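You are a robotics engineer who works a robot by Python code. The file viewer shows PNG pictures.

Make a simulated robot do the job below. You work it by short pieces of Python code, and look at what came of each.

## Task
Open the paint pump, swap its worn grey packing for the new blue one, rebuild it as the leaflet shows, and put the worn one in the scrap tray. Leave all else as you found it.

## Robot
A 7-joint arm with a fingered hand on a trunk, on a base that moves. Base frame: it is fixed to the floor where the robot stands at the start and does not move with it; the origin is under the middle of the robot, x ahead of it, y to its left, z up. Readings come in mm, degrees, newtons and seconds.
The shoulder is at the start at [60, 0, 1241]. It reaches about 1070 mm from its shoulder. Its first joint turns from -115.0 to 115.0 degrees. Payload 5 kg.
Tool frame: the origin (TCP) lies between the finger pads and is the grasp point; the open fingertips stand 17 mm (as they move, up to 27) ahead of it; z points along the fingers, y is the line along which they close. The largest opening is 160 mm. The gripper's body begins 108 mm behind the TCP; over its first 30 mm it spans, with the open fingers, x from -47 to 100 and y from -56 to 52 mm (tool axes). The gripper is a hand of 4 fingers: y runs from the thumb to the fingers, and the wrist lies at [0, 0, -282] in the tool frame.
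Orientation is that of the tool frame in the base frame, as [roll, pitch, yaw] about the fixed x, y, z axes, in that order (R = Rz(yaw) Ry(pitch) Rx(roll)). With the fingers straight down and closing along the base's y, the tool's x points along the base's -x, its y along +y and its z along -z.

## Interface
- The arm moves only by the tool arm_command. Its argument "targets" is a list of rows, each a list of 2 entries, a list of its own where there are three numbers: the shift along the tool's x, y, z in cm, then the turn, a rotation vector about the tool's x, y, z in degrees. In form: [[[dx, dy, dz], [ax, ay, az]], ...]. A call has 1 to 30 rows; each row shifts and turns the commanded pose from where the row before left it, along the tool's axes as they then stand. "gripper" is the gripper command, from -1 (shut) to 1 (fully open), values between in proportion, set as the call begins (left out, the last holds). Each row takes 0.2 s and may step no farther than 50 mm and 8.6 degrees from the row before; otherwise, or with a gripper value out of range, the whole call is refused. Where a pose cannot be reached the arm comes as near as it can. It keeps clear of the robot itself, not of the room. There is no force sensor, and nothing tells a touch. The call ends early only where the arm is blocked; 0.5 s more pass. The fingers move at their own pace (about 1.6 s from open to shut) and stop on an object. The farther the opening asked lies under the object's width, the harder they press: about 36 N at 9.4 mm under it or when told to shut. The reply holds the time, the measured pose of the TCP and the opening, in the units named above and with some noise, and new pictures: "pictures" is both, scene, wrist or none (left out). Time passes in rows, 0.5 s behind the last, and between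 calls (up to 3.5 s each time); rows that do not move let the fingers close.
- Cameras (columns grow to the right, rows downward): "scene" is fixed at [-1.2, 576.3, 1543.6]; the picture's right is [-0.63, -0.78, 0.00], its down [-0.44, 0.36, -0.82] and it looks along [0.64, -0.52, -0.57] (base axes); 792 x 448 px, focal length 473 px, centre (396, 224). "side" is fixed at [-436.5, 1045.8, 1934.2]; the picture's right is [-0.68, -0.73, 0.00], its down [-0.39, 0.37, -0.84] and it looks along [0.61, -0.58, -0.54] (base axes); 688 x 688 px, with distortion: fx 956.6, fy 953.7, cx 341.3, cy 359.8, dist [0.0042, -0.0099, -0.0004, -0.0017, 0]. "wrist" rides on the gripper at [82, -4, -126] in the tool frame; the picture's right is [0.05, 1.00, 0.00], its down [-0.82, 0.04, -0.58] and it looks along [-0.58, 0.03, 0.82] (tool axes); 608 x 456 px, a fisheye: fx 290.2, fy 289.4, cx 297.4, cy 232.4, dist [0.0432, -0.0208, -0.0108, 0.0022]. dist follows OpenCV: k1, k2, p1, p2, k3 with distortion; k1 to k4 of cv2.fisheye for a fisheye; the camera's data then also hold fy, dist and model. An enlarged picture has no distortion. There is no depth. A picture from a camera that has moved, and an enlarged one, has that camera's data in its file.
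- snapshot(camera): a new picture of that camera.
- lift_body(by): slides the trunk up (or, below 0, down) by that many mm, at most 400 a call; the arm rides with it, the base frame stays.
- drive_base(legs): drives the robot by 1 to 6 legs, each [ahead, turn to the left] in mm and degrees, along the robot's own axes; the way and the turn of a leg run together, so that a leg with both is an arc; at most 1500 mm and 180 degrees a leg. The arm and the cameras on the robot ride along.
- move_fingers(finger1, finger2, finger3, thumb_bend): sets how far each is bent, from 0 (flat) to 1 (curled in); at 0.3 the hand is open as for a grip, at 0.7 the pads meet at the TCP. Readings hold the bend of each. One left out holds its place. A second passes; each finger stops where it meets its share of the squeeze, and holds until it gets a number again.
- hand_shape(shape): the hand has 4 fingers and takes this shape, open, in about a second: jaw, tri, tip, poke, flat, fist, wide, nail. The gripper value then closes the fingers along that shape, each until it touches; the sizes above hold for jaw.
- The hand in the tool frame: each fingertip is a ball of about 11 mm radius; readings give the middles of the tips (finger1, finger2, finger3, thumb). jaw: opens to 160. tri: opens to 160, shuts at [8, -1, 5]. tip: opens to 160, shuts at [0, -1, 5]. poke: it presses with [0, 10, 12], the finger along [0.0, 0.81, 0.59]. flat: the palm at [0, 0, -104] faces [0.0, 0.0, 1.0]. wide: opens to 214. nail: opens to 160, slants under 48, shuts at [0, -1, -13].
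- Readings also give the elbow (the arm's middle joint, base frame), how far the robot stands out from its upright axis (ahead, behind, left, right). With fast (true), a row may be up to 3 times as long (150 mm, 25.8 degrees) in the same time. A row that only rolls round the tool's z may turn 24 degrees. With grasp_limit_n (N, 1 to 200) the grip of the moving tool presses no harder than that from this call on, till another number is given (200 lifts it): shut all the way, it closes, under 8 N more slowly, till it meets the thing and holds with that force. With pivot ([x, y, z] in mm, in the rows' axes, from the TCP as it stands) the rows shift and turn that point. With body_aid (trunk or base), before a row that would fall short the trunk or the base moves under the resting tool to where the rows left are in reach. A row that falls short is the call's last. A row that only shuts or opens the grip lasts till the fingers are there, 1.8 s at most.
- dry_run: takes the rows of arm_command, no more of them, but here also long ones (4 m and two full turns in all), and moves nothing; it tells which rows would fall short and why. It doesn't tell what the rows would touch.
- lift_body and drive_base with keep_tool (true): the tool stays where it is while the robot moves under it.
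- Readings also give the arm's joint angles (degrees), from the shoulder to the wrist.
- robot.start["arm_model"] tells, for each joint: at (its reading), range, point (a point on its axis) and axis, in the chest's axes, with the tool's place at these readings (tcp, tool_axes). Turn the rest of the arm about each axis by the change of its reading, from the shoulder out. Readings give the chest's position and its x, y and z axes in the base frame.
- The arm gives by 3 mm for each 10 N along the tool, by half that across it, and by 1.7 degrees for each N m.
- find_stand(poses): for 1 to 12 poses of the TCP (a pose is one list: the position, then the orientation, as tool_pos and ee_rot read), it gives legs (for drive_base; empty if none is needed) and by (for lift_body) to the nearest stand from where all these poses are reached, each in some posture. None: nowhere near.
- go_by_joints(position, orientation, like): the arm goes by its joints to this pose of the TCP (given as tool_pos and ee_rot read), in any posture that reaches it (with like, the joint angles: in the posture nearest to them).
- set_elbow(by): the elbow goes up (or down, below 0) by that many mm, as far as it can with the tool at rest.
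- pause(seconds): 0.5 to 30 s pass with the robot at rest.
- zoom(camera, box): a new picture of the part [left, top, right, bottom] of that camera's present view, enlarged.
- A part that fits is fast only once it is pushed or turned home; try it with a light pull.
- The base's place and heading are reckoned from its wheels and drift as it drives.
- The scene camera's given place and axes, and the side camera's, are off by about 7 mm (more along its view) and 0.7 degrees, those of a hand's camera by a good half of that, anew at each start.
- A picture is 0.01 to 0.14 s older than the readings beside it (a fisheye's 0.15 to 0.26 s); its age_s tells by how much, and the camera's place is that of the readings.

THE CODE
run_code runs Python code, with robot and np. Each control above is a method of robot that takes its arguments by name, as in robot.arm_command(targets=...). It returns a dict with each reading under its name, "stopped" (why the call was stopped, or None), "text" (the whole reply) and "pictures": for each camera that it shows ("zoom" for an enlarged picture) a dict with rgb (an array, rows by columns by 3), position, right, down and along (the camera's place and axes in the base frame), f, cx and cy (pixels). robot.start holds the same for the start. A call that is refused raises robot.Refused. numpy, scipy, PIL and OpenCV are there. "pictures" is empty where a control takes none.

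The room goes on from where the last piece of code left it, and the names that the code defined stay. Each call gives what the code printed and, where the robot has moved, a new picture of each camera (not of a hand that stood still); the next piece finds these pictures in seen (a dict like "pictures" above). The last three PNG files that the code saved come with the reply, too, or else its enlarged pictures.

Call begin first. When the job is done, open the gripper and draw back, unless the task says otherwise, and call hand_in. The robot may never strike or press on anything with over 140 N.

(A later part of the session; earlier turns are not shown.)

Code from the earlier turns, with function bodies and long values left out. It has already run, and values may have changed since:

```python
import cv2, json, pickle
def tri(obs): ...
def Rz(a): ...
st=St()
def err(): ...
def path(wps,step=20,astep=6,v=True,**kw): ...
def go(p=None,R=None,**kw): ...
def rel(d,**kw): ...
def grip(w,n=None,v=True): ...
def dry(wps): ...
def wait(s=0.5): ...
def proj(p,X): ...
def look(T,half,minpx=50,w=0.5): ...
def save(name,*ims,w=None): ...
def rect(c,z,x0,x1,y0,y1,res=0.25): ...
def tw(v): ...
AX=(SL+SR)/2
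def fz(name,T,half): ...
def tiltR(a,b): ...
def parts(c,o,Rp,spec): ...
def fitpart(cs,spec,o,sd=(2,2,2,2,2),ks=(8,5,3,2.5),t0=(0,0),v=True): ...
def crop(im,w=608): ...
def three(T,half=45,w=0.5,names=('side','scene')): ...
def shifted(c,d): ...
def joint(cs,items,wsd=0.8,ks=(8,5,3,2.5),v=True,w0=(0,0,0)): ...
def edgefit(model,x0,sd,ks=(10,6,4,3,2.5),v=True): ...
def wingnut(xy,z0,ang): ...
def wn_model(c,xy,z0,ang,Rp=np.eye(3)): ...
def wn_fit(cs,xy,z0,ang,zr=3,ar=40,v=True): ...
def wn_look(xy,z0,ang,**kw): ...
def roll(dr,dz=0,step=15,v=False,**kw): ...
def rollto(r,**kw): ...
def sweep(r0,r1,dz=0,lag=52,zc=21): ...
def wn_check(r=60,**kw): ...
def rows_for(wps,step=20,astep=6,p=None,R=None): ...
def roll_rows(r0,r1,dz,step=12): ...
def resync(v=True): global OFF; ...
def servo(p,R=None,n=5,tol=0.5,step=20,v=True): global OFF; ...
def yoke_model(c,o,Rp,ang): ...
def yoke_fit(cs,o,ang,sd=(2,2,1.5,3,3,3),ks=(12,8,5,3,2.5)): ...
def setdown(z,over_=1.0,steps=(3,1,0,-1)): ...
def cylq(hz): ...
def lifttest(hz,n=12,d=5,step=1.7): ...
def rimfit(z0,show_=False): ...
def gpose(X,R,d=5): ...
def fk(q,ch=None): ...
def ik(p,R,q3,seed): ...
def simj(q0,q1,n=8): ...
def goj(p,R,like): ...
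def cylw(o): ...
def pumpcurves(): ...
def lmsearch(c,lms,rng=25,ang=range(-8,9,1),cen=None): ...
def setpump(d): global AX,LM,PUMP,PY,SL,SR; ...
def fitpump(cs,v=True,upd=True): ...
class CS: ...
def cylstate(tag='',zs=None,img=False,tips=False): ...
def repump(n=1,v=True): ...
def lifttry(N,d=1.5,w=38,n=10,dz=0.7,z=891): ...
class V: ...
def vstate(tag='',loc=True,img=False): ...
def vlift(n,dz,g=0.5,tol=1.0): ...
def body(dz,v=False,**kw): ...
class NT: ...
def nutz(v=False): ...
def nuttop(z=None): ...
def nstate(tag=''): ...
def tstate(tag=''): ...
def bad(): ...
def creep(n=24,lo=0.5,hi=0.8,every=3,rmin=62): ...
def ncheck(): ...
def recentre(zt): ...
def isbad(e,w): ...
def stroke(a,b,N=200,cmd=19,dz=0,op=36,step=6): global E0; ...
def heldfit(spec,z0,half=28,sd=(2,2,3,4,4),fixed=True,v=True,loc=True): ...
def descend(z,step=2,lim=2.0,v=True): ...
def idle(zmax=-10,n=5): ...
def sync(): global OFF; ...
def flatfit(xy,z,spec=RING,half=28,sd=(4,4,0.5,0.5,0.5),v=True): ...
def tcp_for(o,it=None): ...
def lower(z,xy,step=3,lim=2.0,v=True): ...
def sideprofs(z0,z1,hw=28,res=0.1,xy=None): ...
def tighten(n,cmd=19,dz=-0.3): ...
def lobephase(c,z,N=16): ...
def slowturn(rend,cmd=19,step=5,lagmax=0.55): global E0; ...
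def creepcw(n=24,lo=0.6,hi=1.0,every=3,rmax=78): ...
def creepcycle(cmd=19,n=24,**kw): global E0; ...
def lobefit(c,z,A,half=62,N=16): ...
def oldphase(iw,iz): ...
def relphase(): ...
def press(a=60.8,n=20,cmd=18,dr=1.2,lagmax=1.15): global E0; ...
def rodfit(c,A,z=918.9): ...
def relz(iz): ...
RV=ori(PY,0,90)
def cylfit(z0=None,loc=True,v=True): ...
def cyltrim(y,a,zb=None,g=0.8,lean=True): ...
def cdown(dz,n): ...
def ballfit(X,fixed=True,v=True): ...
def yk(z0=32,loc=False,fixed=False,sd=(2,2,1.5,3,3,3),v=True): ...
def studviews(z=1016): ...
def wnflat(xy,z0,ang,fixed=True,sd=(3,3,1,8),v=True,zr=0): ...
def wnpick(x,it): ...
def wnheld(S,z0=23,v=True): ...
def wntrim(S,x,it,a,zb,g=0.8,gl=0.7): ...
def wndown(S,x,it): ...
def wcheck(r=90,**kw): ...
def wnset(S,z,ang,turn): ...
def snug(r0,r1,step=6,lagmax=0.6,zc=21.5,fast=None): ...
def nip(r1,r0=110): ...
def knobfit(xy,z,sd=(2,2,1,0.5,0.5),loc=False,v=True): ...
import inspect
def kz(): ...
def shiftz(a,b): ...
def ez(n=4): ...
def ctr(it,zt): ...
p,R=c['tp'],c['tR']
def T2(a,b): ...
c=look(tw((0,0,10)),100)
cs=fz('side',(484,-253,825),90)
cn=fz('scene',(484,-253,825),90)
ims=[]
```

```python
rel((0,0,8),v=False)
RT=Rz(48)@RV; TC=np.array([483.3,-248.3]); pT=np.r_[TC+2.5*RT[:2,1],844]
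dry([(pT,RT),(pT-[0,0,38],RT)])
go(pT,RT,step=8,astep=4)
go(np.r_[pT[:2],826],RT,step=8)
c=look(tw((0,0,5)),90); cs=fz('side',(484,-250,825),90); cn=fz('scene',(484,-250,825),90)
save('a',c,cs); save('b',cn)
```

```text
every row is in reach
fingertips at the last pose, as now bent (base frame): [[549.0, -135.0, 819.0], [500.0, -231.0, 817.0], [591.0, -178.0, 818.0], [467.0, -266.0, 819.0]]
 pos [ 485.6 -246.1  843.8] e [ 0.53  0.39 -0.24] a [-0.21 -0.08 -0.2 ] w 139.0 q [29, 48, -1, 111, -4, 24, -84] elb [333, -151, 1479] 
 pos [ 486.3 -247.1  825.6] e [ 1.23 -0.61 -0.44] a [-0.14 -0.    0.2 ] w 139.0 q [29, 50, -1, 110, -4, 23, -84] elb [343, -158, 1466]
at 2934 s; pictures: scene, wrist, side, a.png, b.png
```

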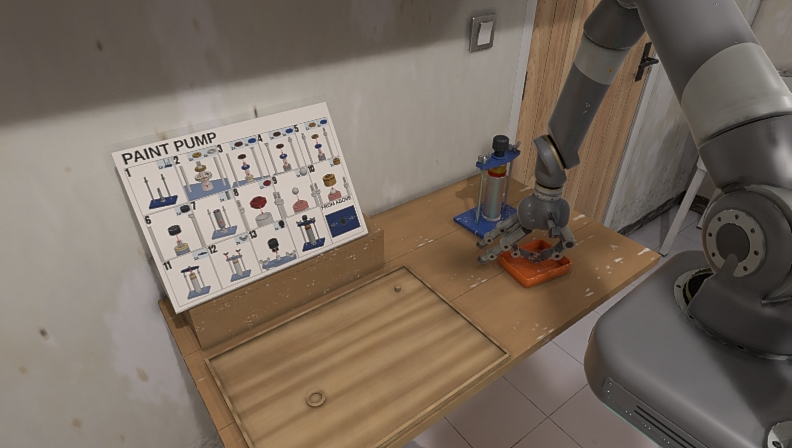

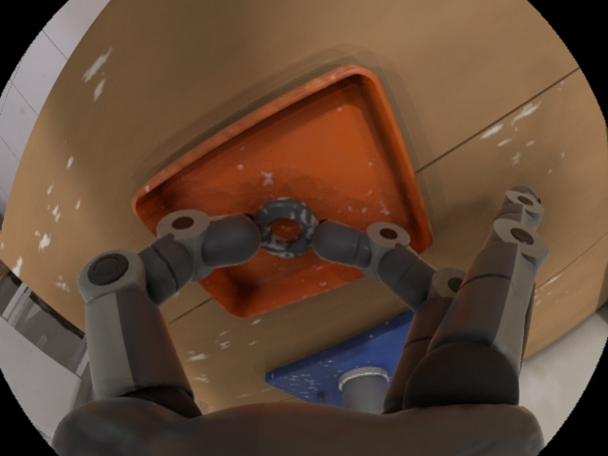

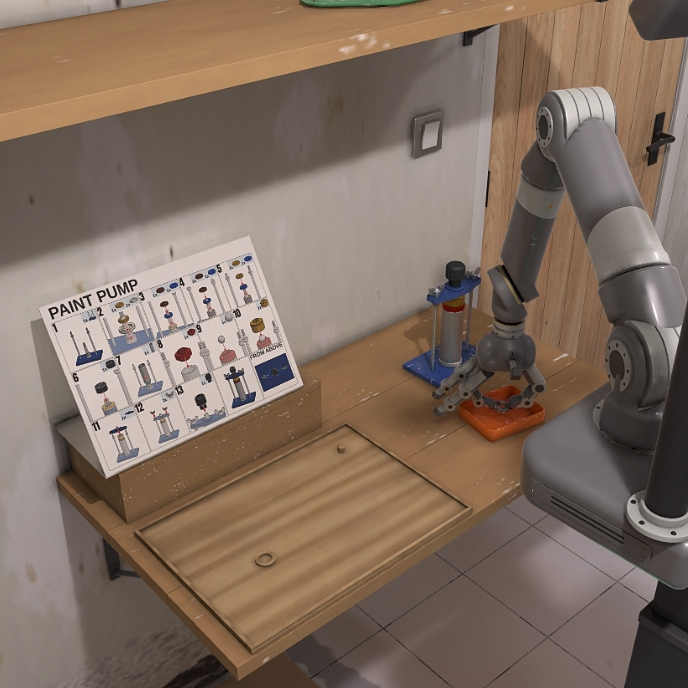

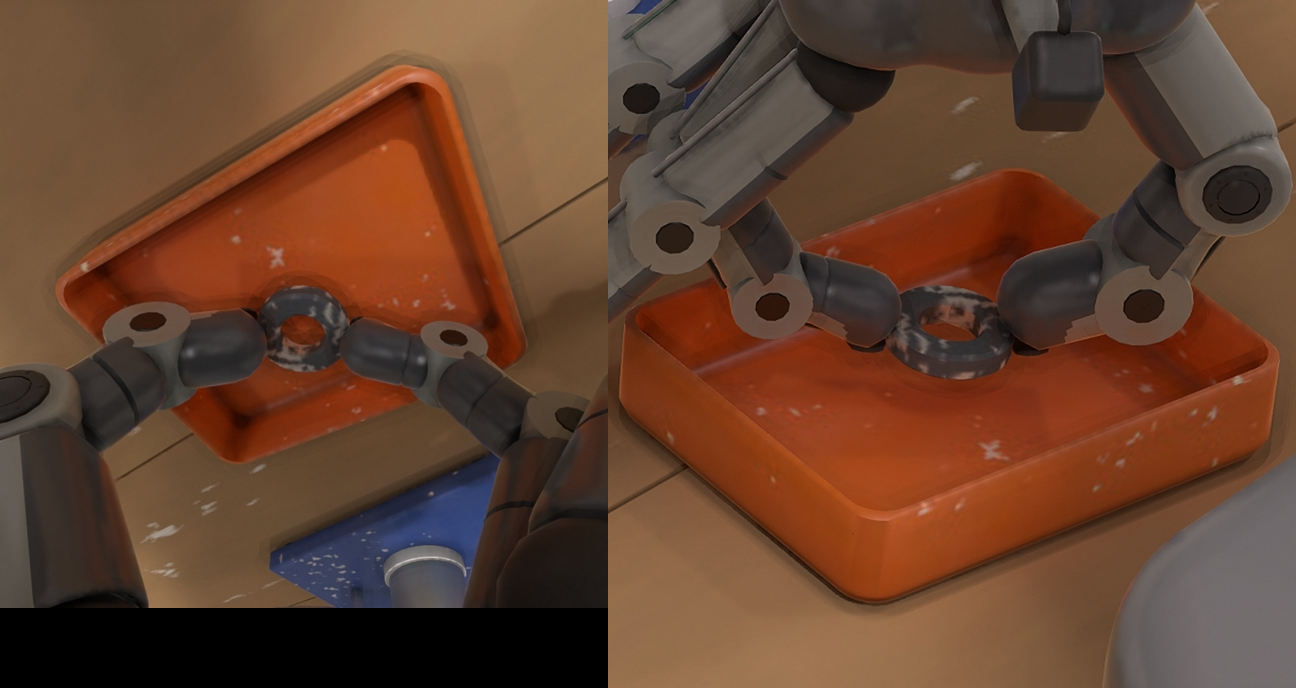

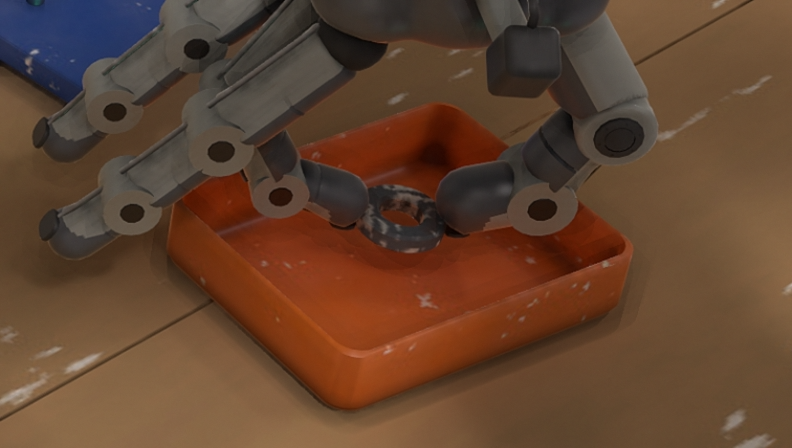

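```python
for z in (818,812,808.5):
    go(np.r_[pT[:2],z],RT,step=4); wait(0.5)
    if err()[0][2]>1.8: print('touch?'); break
c1=fz('side',(484,-250,820),80)
grip(36,5); print(st.r['fingertips']); wait(0.5)
c2=fz('side',(484,-250,820),80)
rel((0,0,12),step=4); rel((0,0,50),step=10)
c=look((484,-248,805),90)
save('a',c1,c2); save('b',c,fz('side',(484,-250,820),80))
```

```text
pos [ 486.9 -245.7  817.1] e [ 1.83  0.79 -0.94] a [-0.21  0.06  0.2 ] w 139.0 q [29, 51, -1, 110, -4, 22, -84] elb [345, -157, 1460] 
 pos [ 485.1 -245.   810.3] e [ 0.03  1.49 -1.74] a [-0.21  0.06  0.2 ] w 139.0 q [29, 52, -1, 110, -4, 21, -83] elb [346, -162, 1453] 
 pos [ 486.3 -245.2  807.9] e [ 1.23  1.29 -0.64] a [-0.21  0.06  0.1 ] w 139.0 q [29, 52, -1, 109, -4, 21, -83] elb [346, -158, 1455] 
grip 36 -> 35.8 [[0.4, 28.6, -11.8], [-0.8, -31.3, -13.6]] [ 1.33  1.19 -0.34]
[[30.1, 123.8, -15.9], [0.4, 28.6, -11.8], [-30.2, 123.9, -14.3], [-0.8, -31.3, -13.6]]
 pos [ 486.  -246.1  820.5] e [ 0.93  0.39 -0.04] a [-0.07 -0.07  0.  ] w 35.9 q [29, 51, -1, 110, -2, 22, -85] elb [346, -158, 1458] 
 pos [ 485.6 -245.8  869.6] e [ 0.53  0.69 -0.94] a [-0.14 -0.15  0.  ] w 35.9 q [29, 44, -2, 112, -4, 27, -86] elb [320, -141, 1498]
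at 2942 s; pictures: scene, wrist, side, a.png, b.png
```

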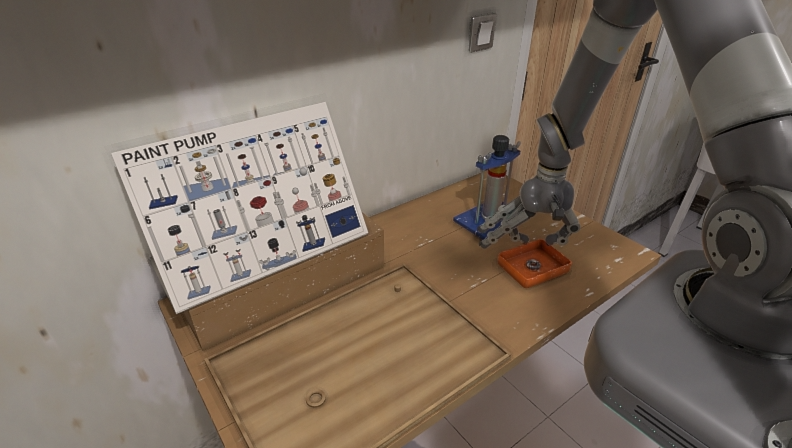

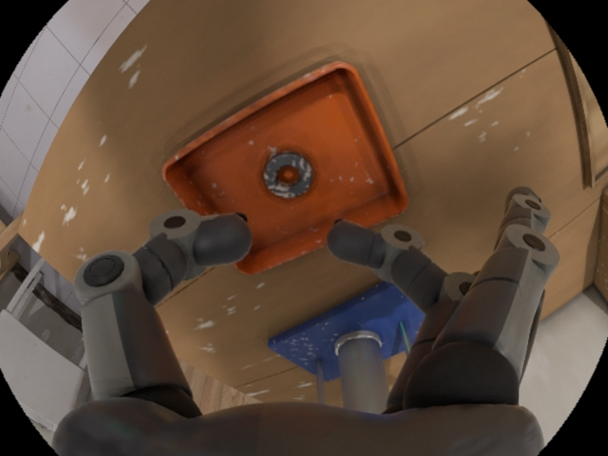

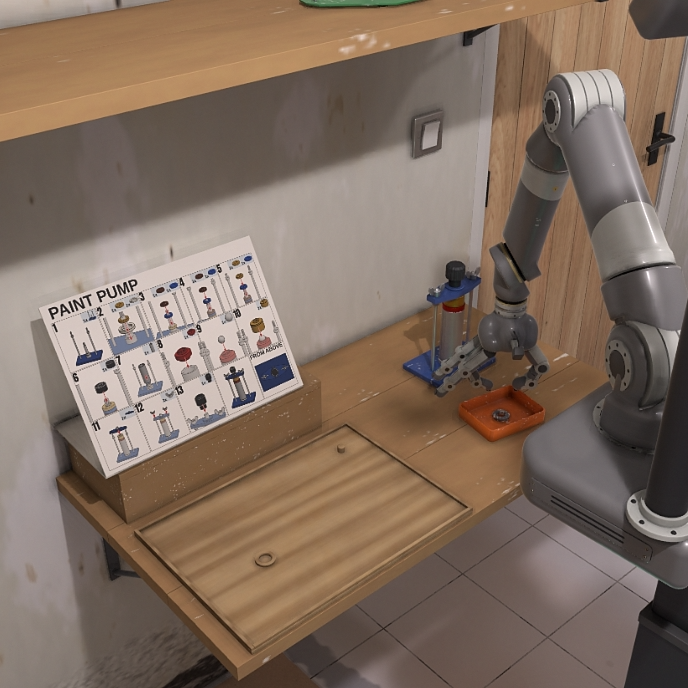

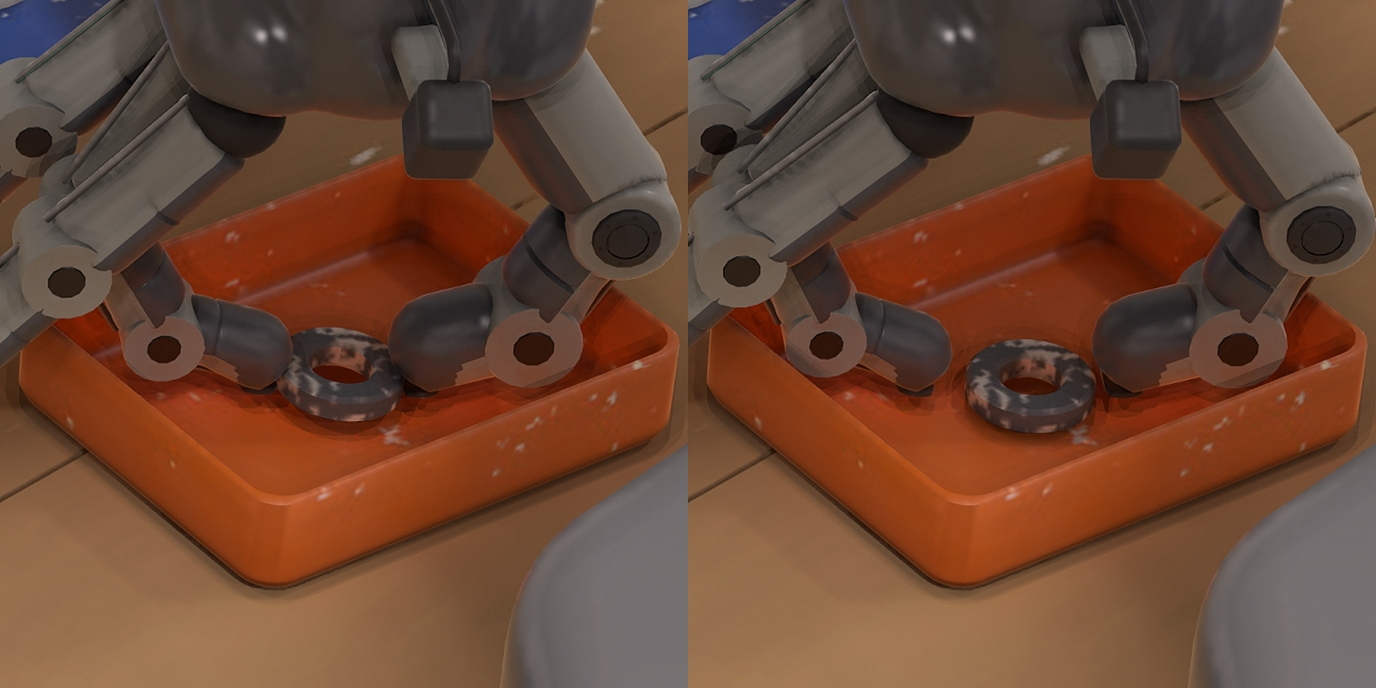

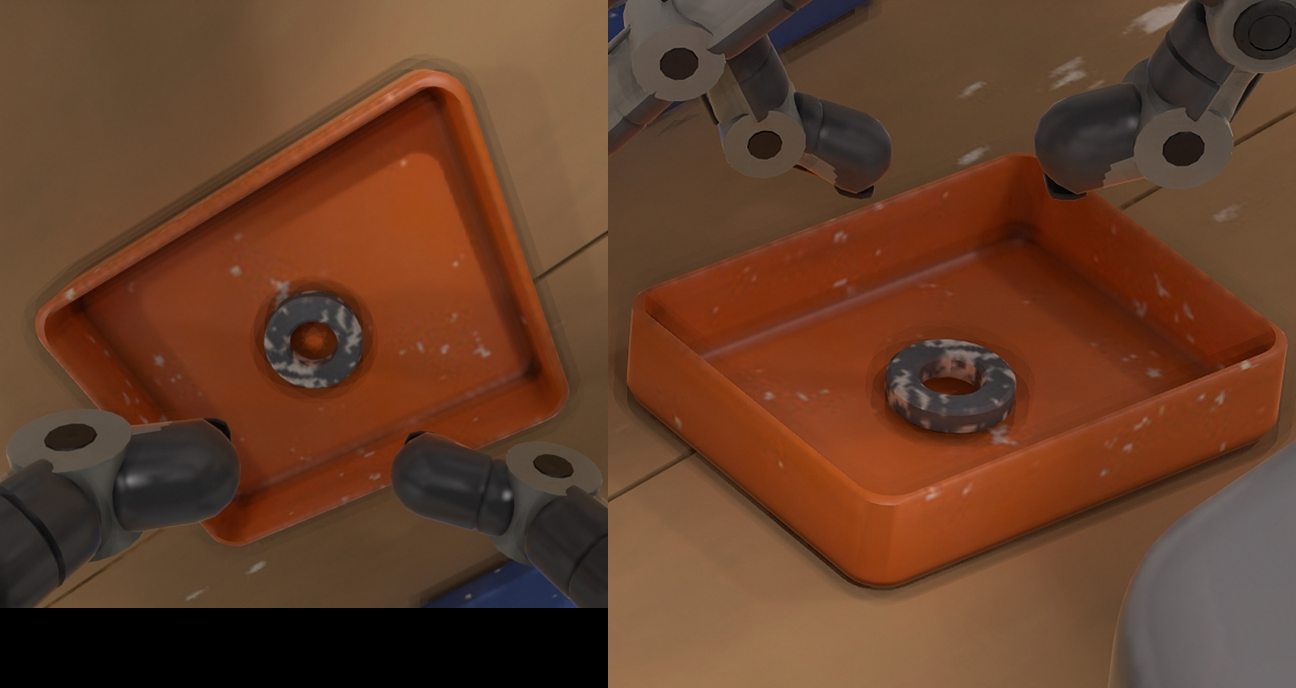

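```python
path([((490,-220,960),RT),((500,-100,1050),RT)])
wait(1)
print(robot.start.keys(), robot.start['pictures'].keys())
now={n:robot.snapshot(camera=n)['pictures'][n] for n in ('scene','side')}
rows=[]
for n in ('scene','side'):
    if n in robot.start['pictures']:
        a=robot.start['pictures'][n]['rgb']; b=now[n]['rgb']
        d=np.clip(np.abs(a.astype(int)-b.astype(int))*3,0,255)
        save('cmp_'+n,a,b,d)
z=robot.zoom(camera='side',box=[30,225,310,505])['pictures']['zoom']
save('leaf',z,fz('side',np.r_[AX,925],150))
```

```text
pos [ 500.6 -100.2 1051.2] e [ 0.63 -0.17  1.16] a [-0.14 -0.15  0.2 ] w 35.9 q [12, 19, -1, 120, -12, 48, -72] elb [217, -34, 1601] 
dict_keys(['stopped', 'text', 'time', 'tool_pos', 'ee_rot', 'width', 'shape', 'bend', 'fingertips', 'joint angles', 'elbow', 'trunk travel left (down, up)', 'robot x, y, heading', 'stands out', 'chest position', 'chest axes', 'pictures', 'arm_model']) dict_keys(['scene', 'wrist', 'side'])
at 2946 s; pictures: scene, wrist, side, leaf.png
```

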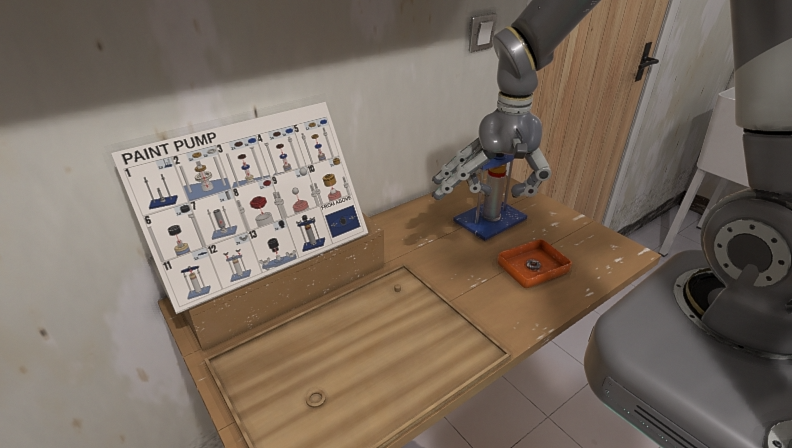

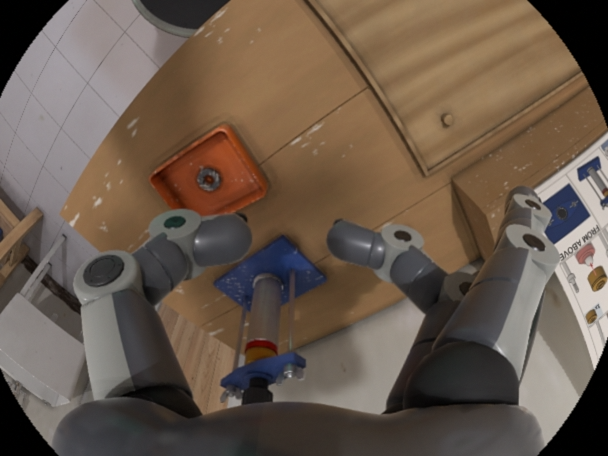

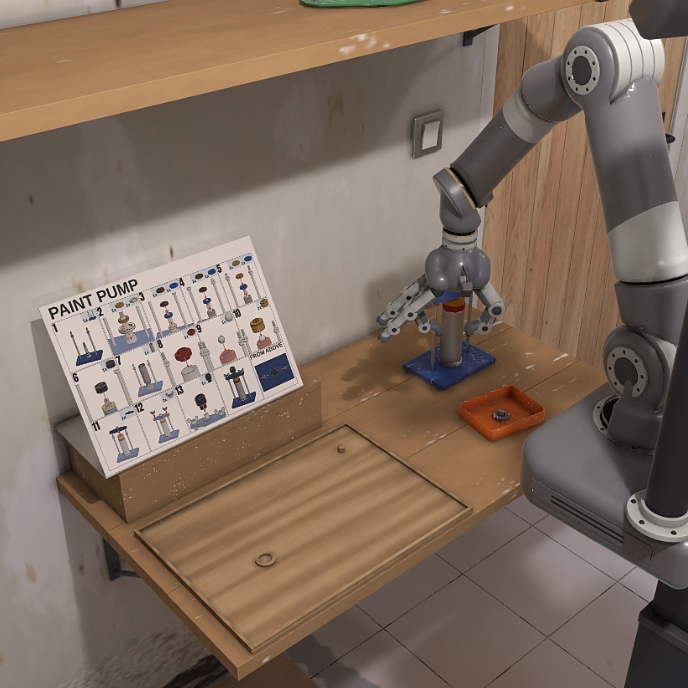

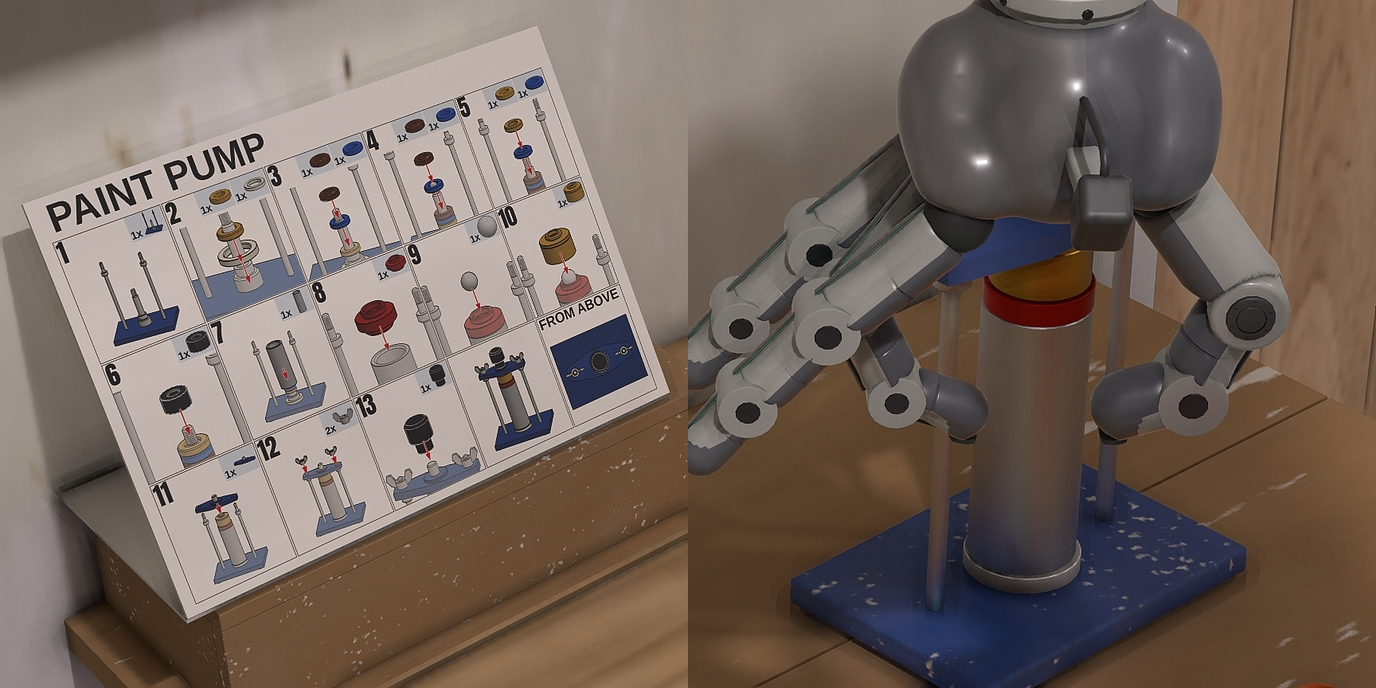

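```python
print(robot.start['tool_pos'],robot.start['ee_rot'],robot.start['robot x, y, heading'],st.r['robot x, y, heading'])
wps=[((470,60,1100),RT),((430,230,1130),Rz(90)@RV)]
dry(wps); path(wps)
st.r=robot.hand_shape(shape='jaw'); grip(160,200)
wait(1)
now={n:robot.snapshot(camera=n)['pictures'][n] for n in ('scene','side')}
for n,f in (('scene','a'),('side','b')):
    a=robot.start['pictures'][n]['rgb']; b=now[n]['rgb']
    save(f,a,b)
save('c',fz('side',np.r_[AX,925],150),fz('side',np.r_[AX,1000],70))
```

```text
[402.9, -482.5, 1229.1] [-180.0, 0.0, 179.9] [-1.9, -1.2, -0.1] [-1.9, -1.2, -0.1]
every row is in reach
fingertips at the last pose, as now bent (base frame): [[403.0, 355.0, 1145.0], [431.0, 260.0, 1142.0], [463.0, 354.0, 1145.0], [430.0, 200.0, 1143.0]]
 pos [ 431.6  229.2 1130. ] e [ 1.57 -0.76 -0.04] a [-0.1 -0.1  0.2] w 35.9 q [-15, 10, 19, 119, -21, 61, -70] elb [156, 36, 1620] 
grip 160 -> 160.0 [[0.4, 90.8, 7.5], [-0.2, -93.0, 4.2]] [ 0.47  0.74 -0.54]
at 2952 s; pictures: scene, wrist, side, a.png, b.png, c.png
```

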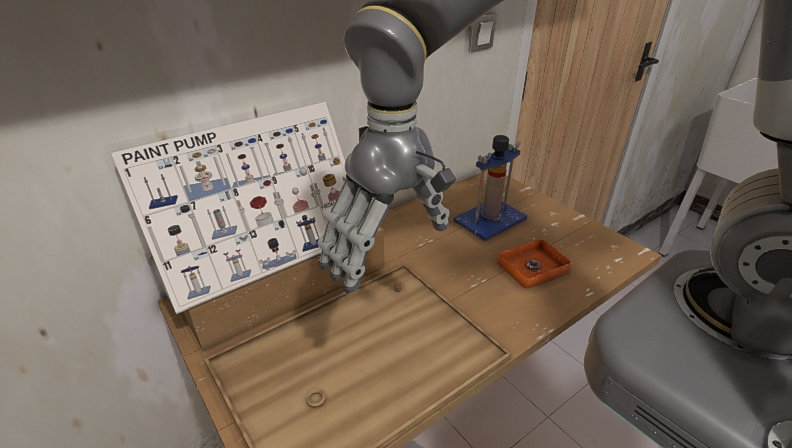

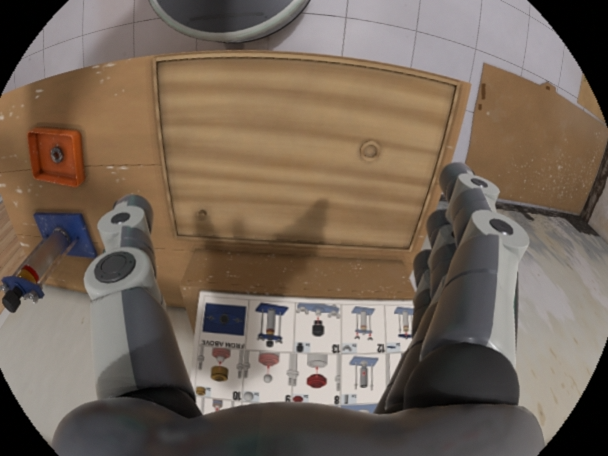

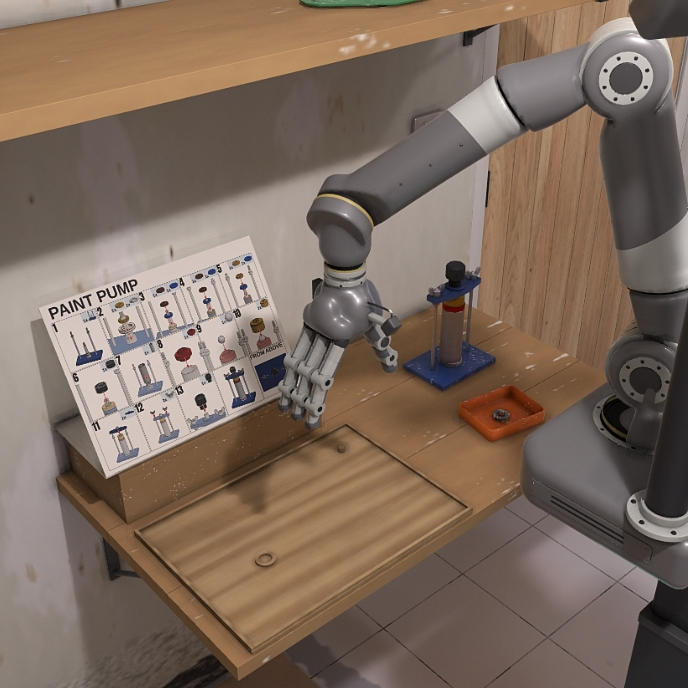

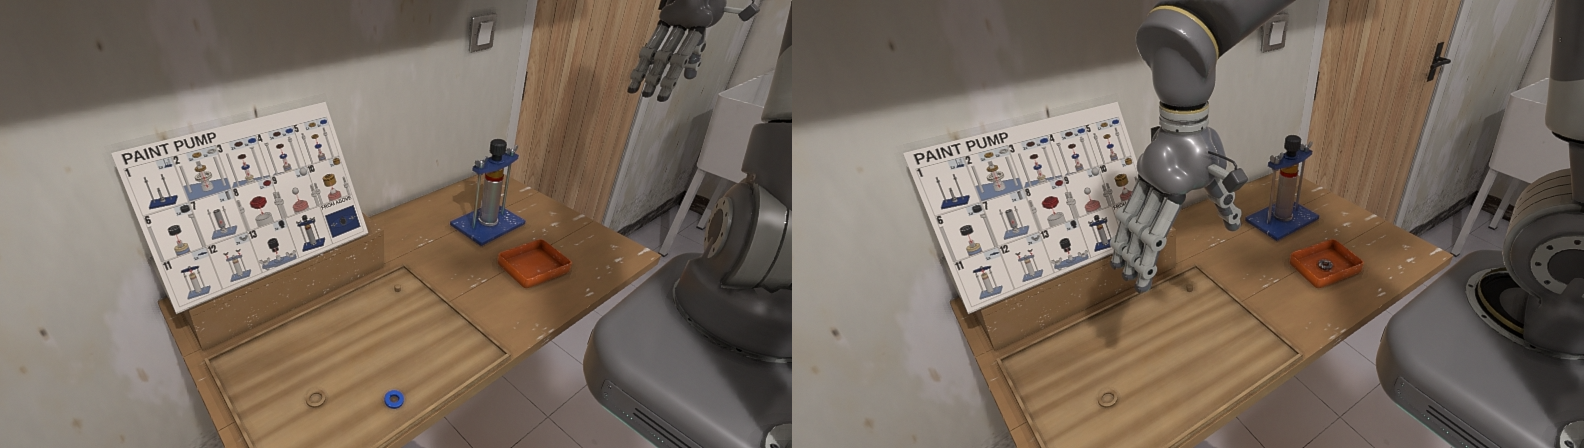

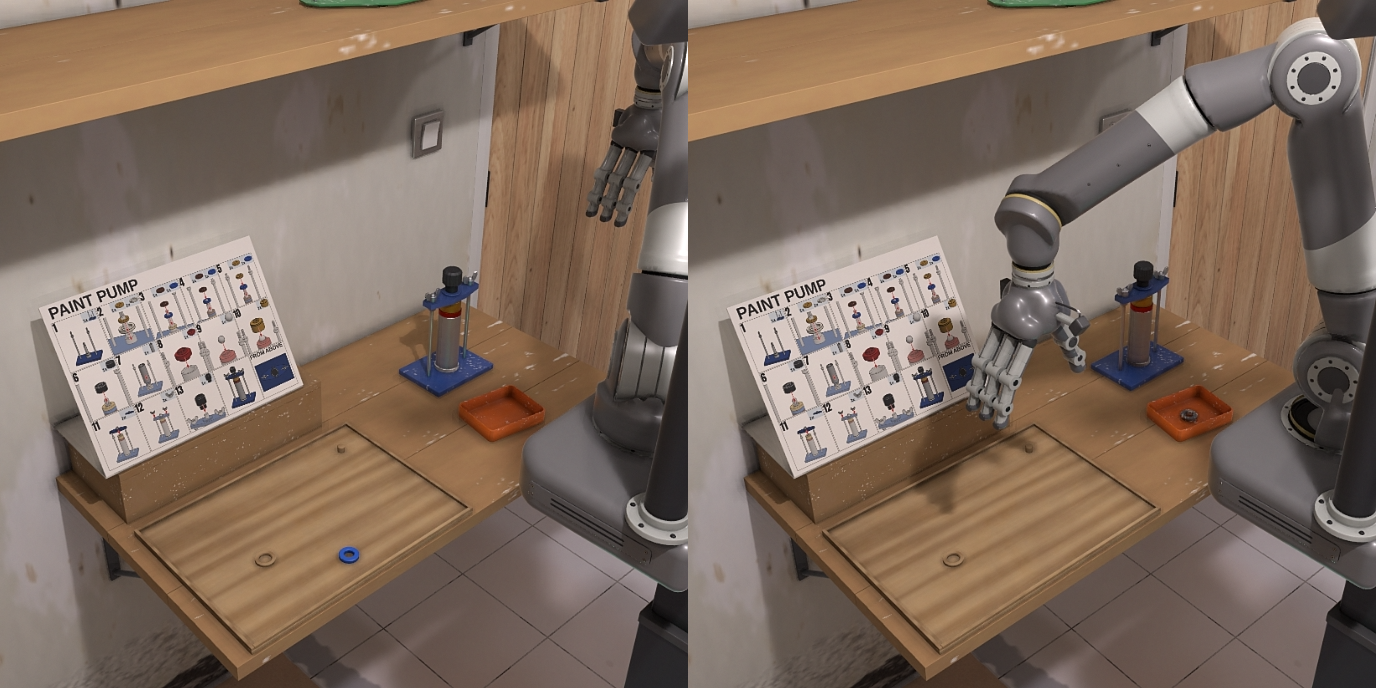

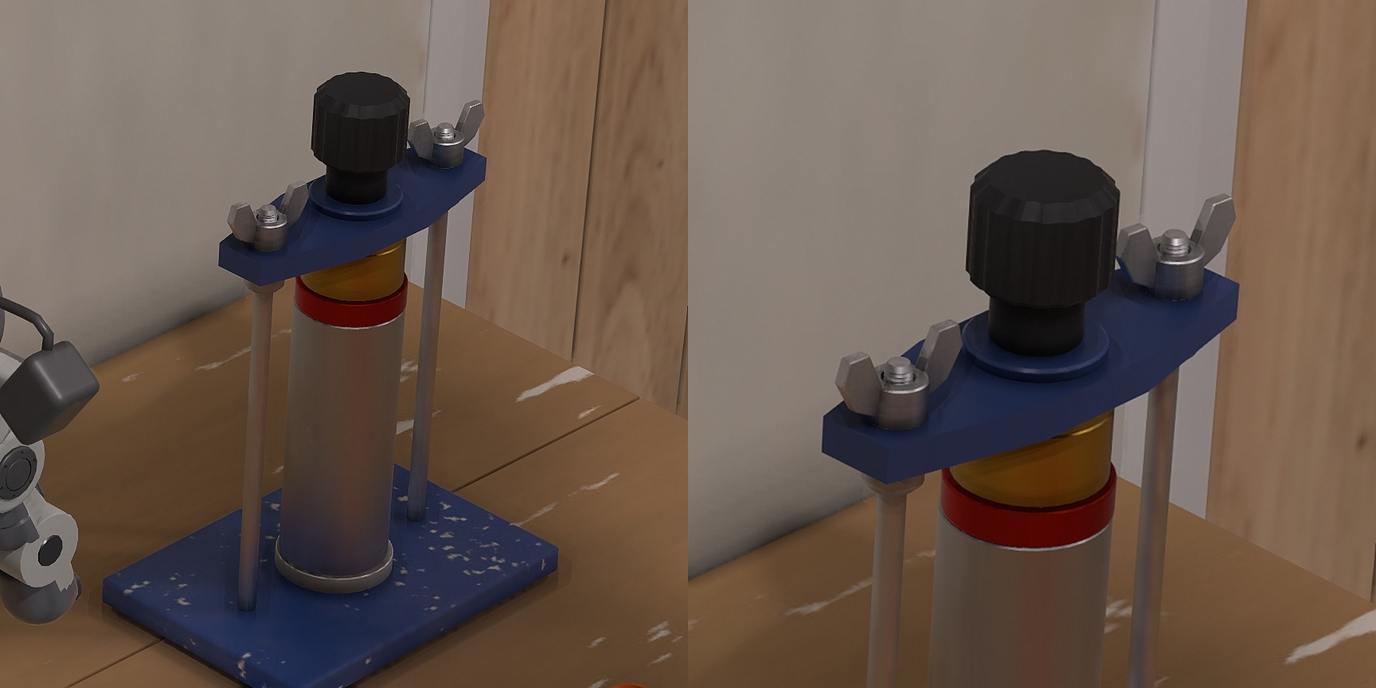

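Request:
hand_in()

```text
Handed in.
```

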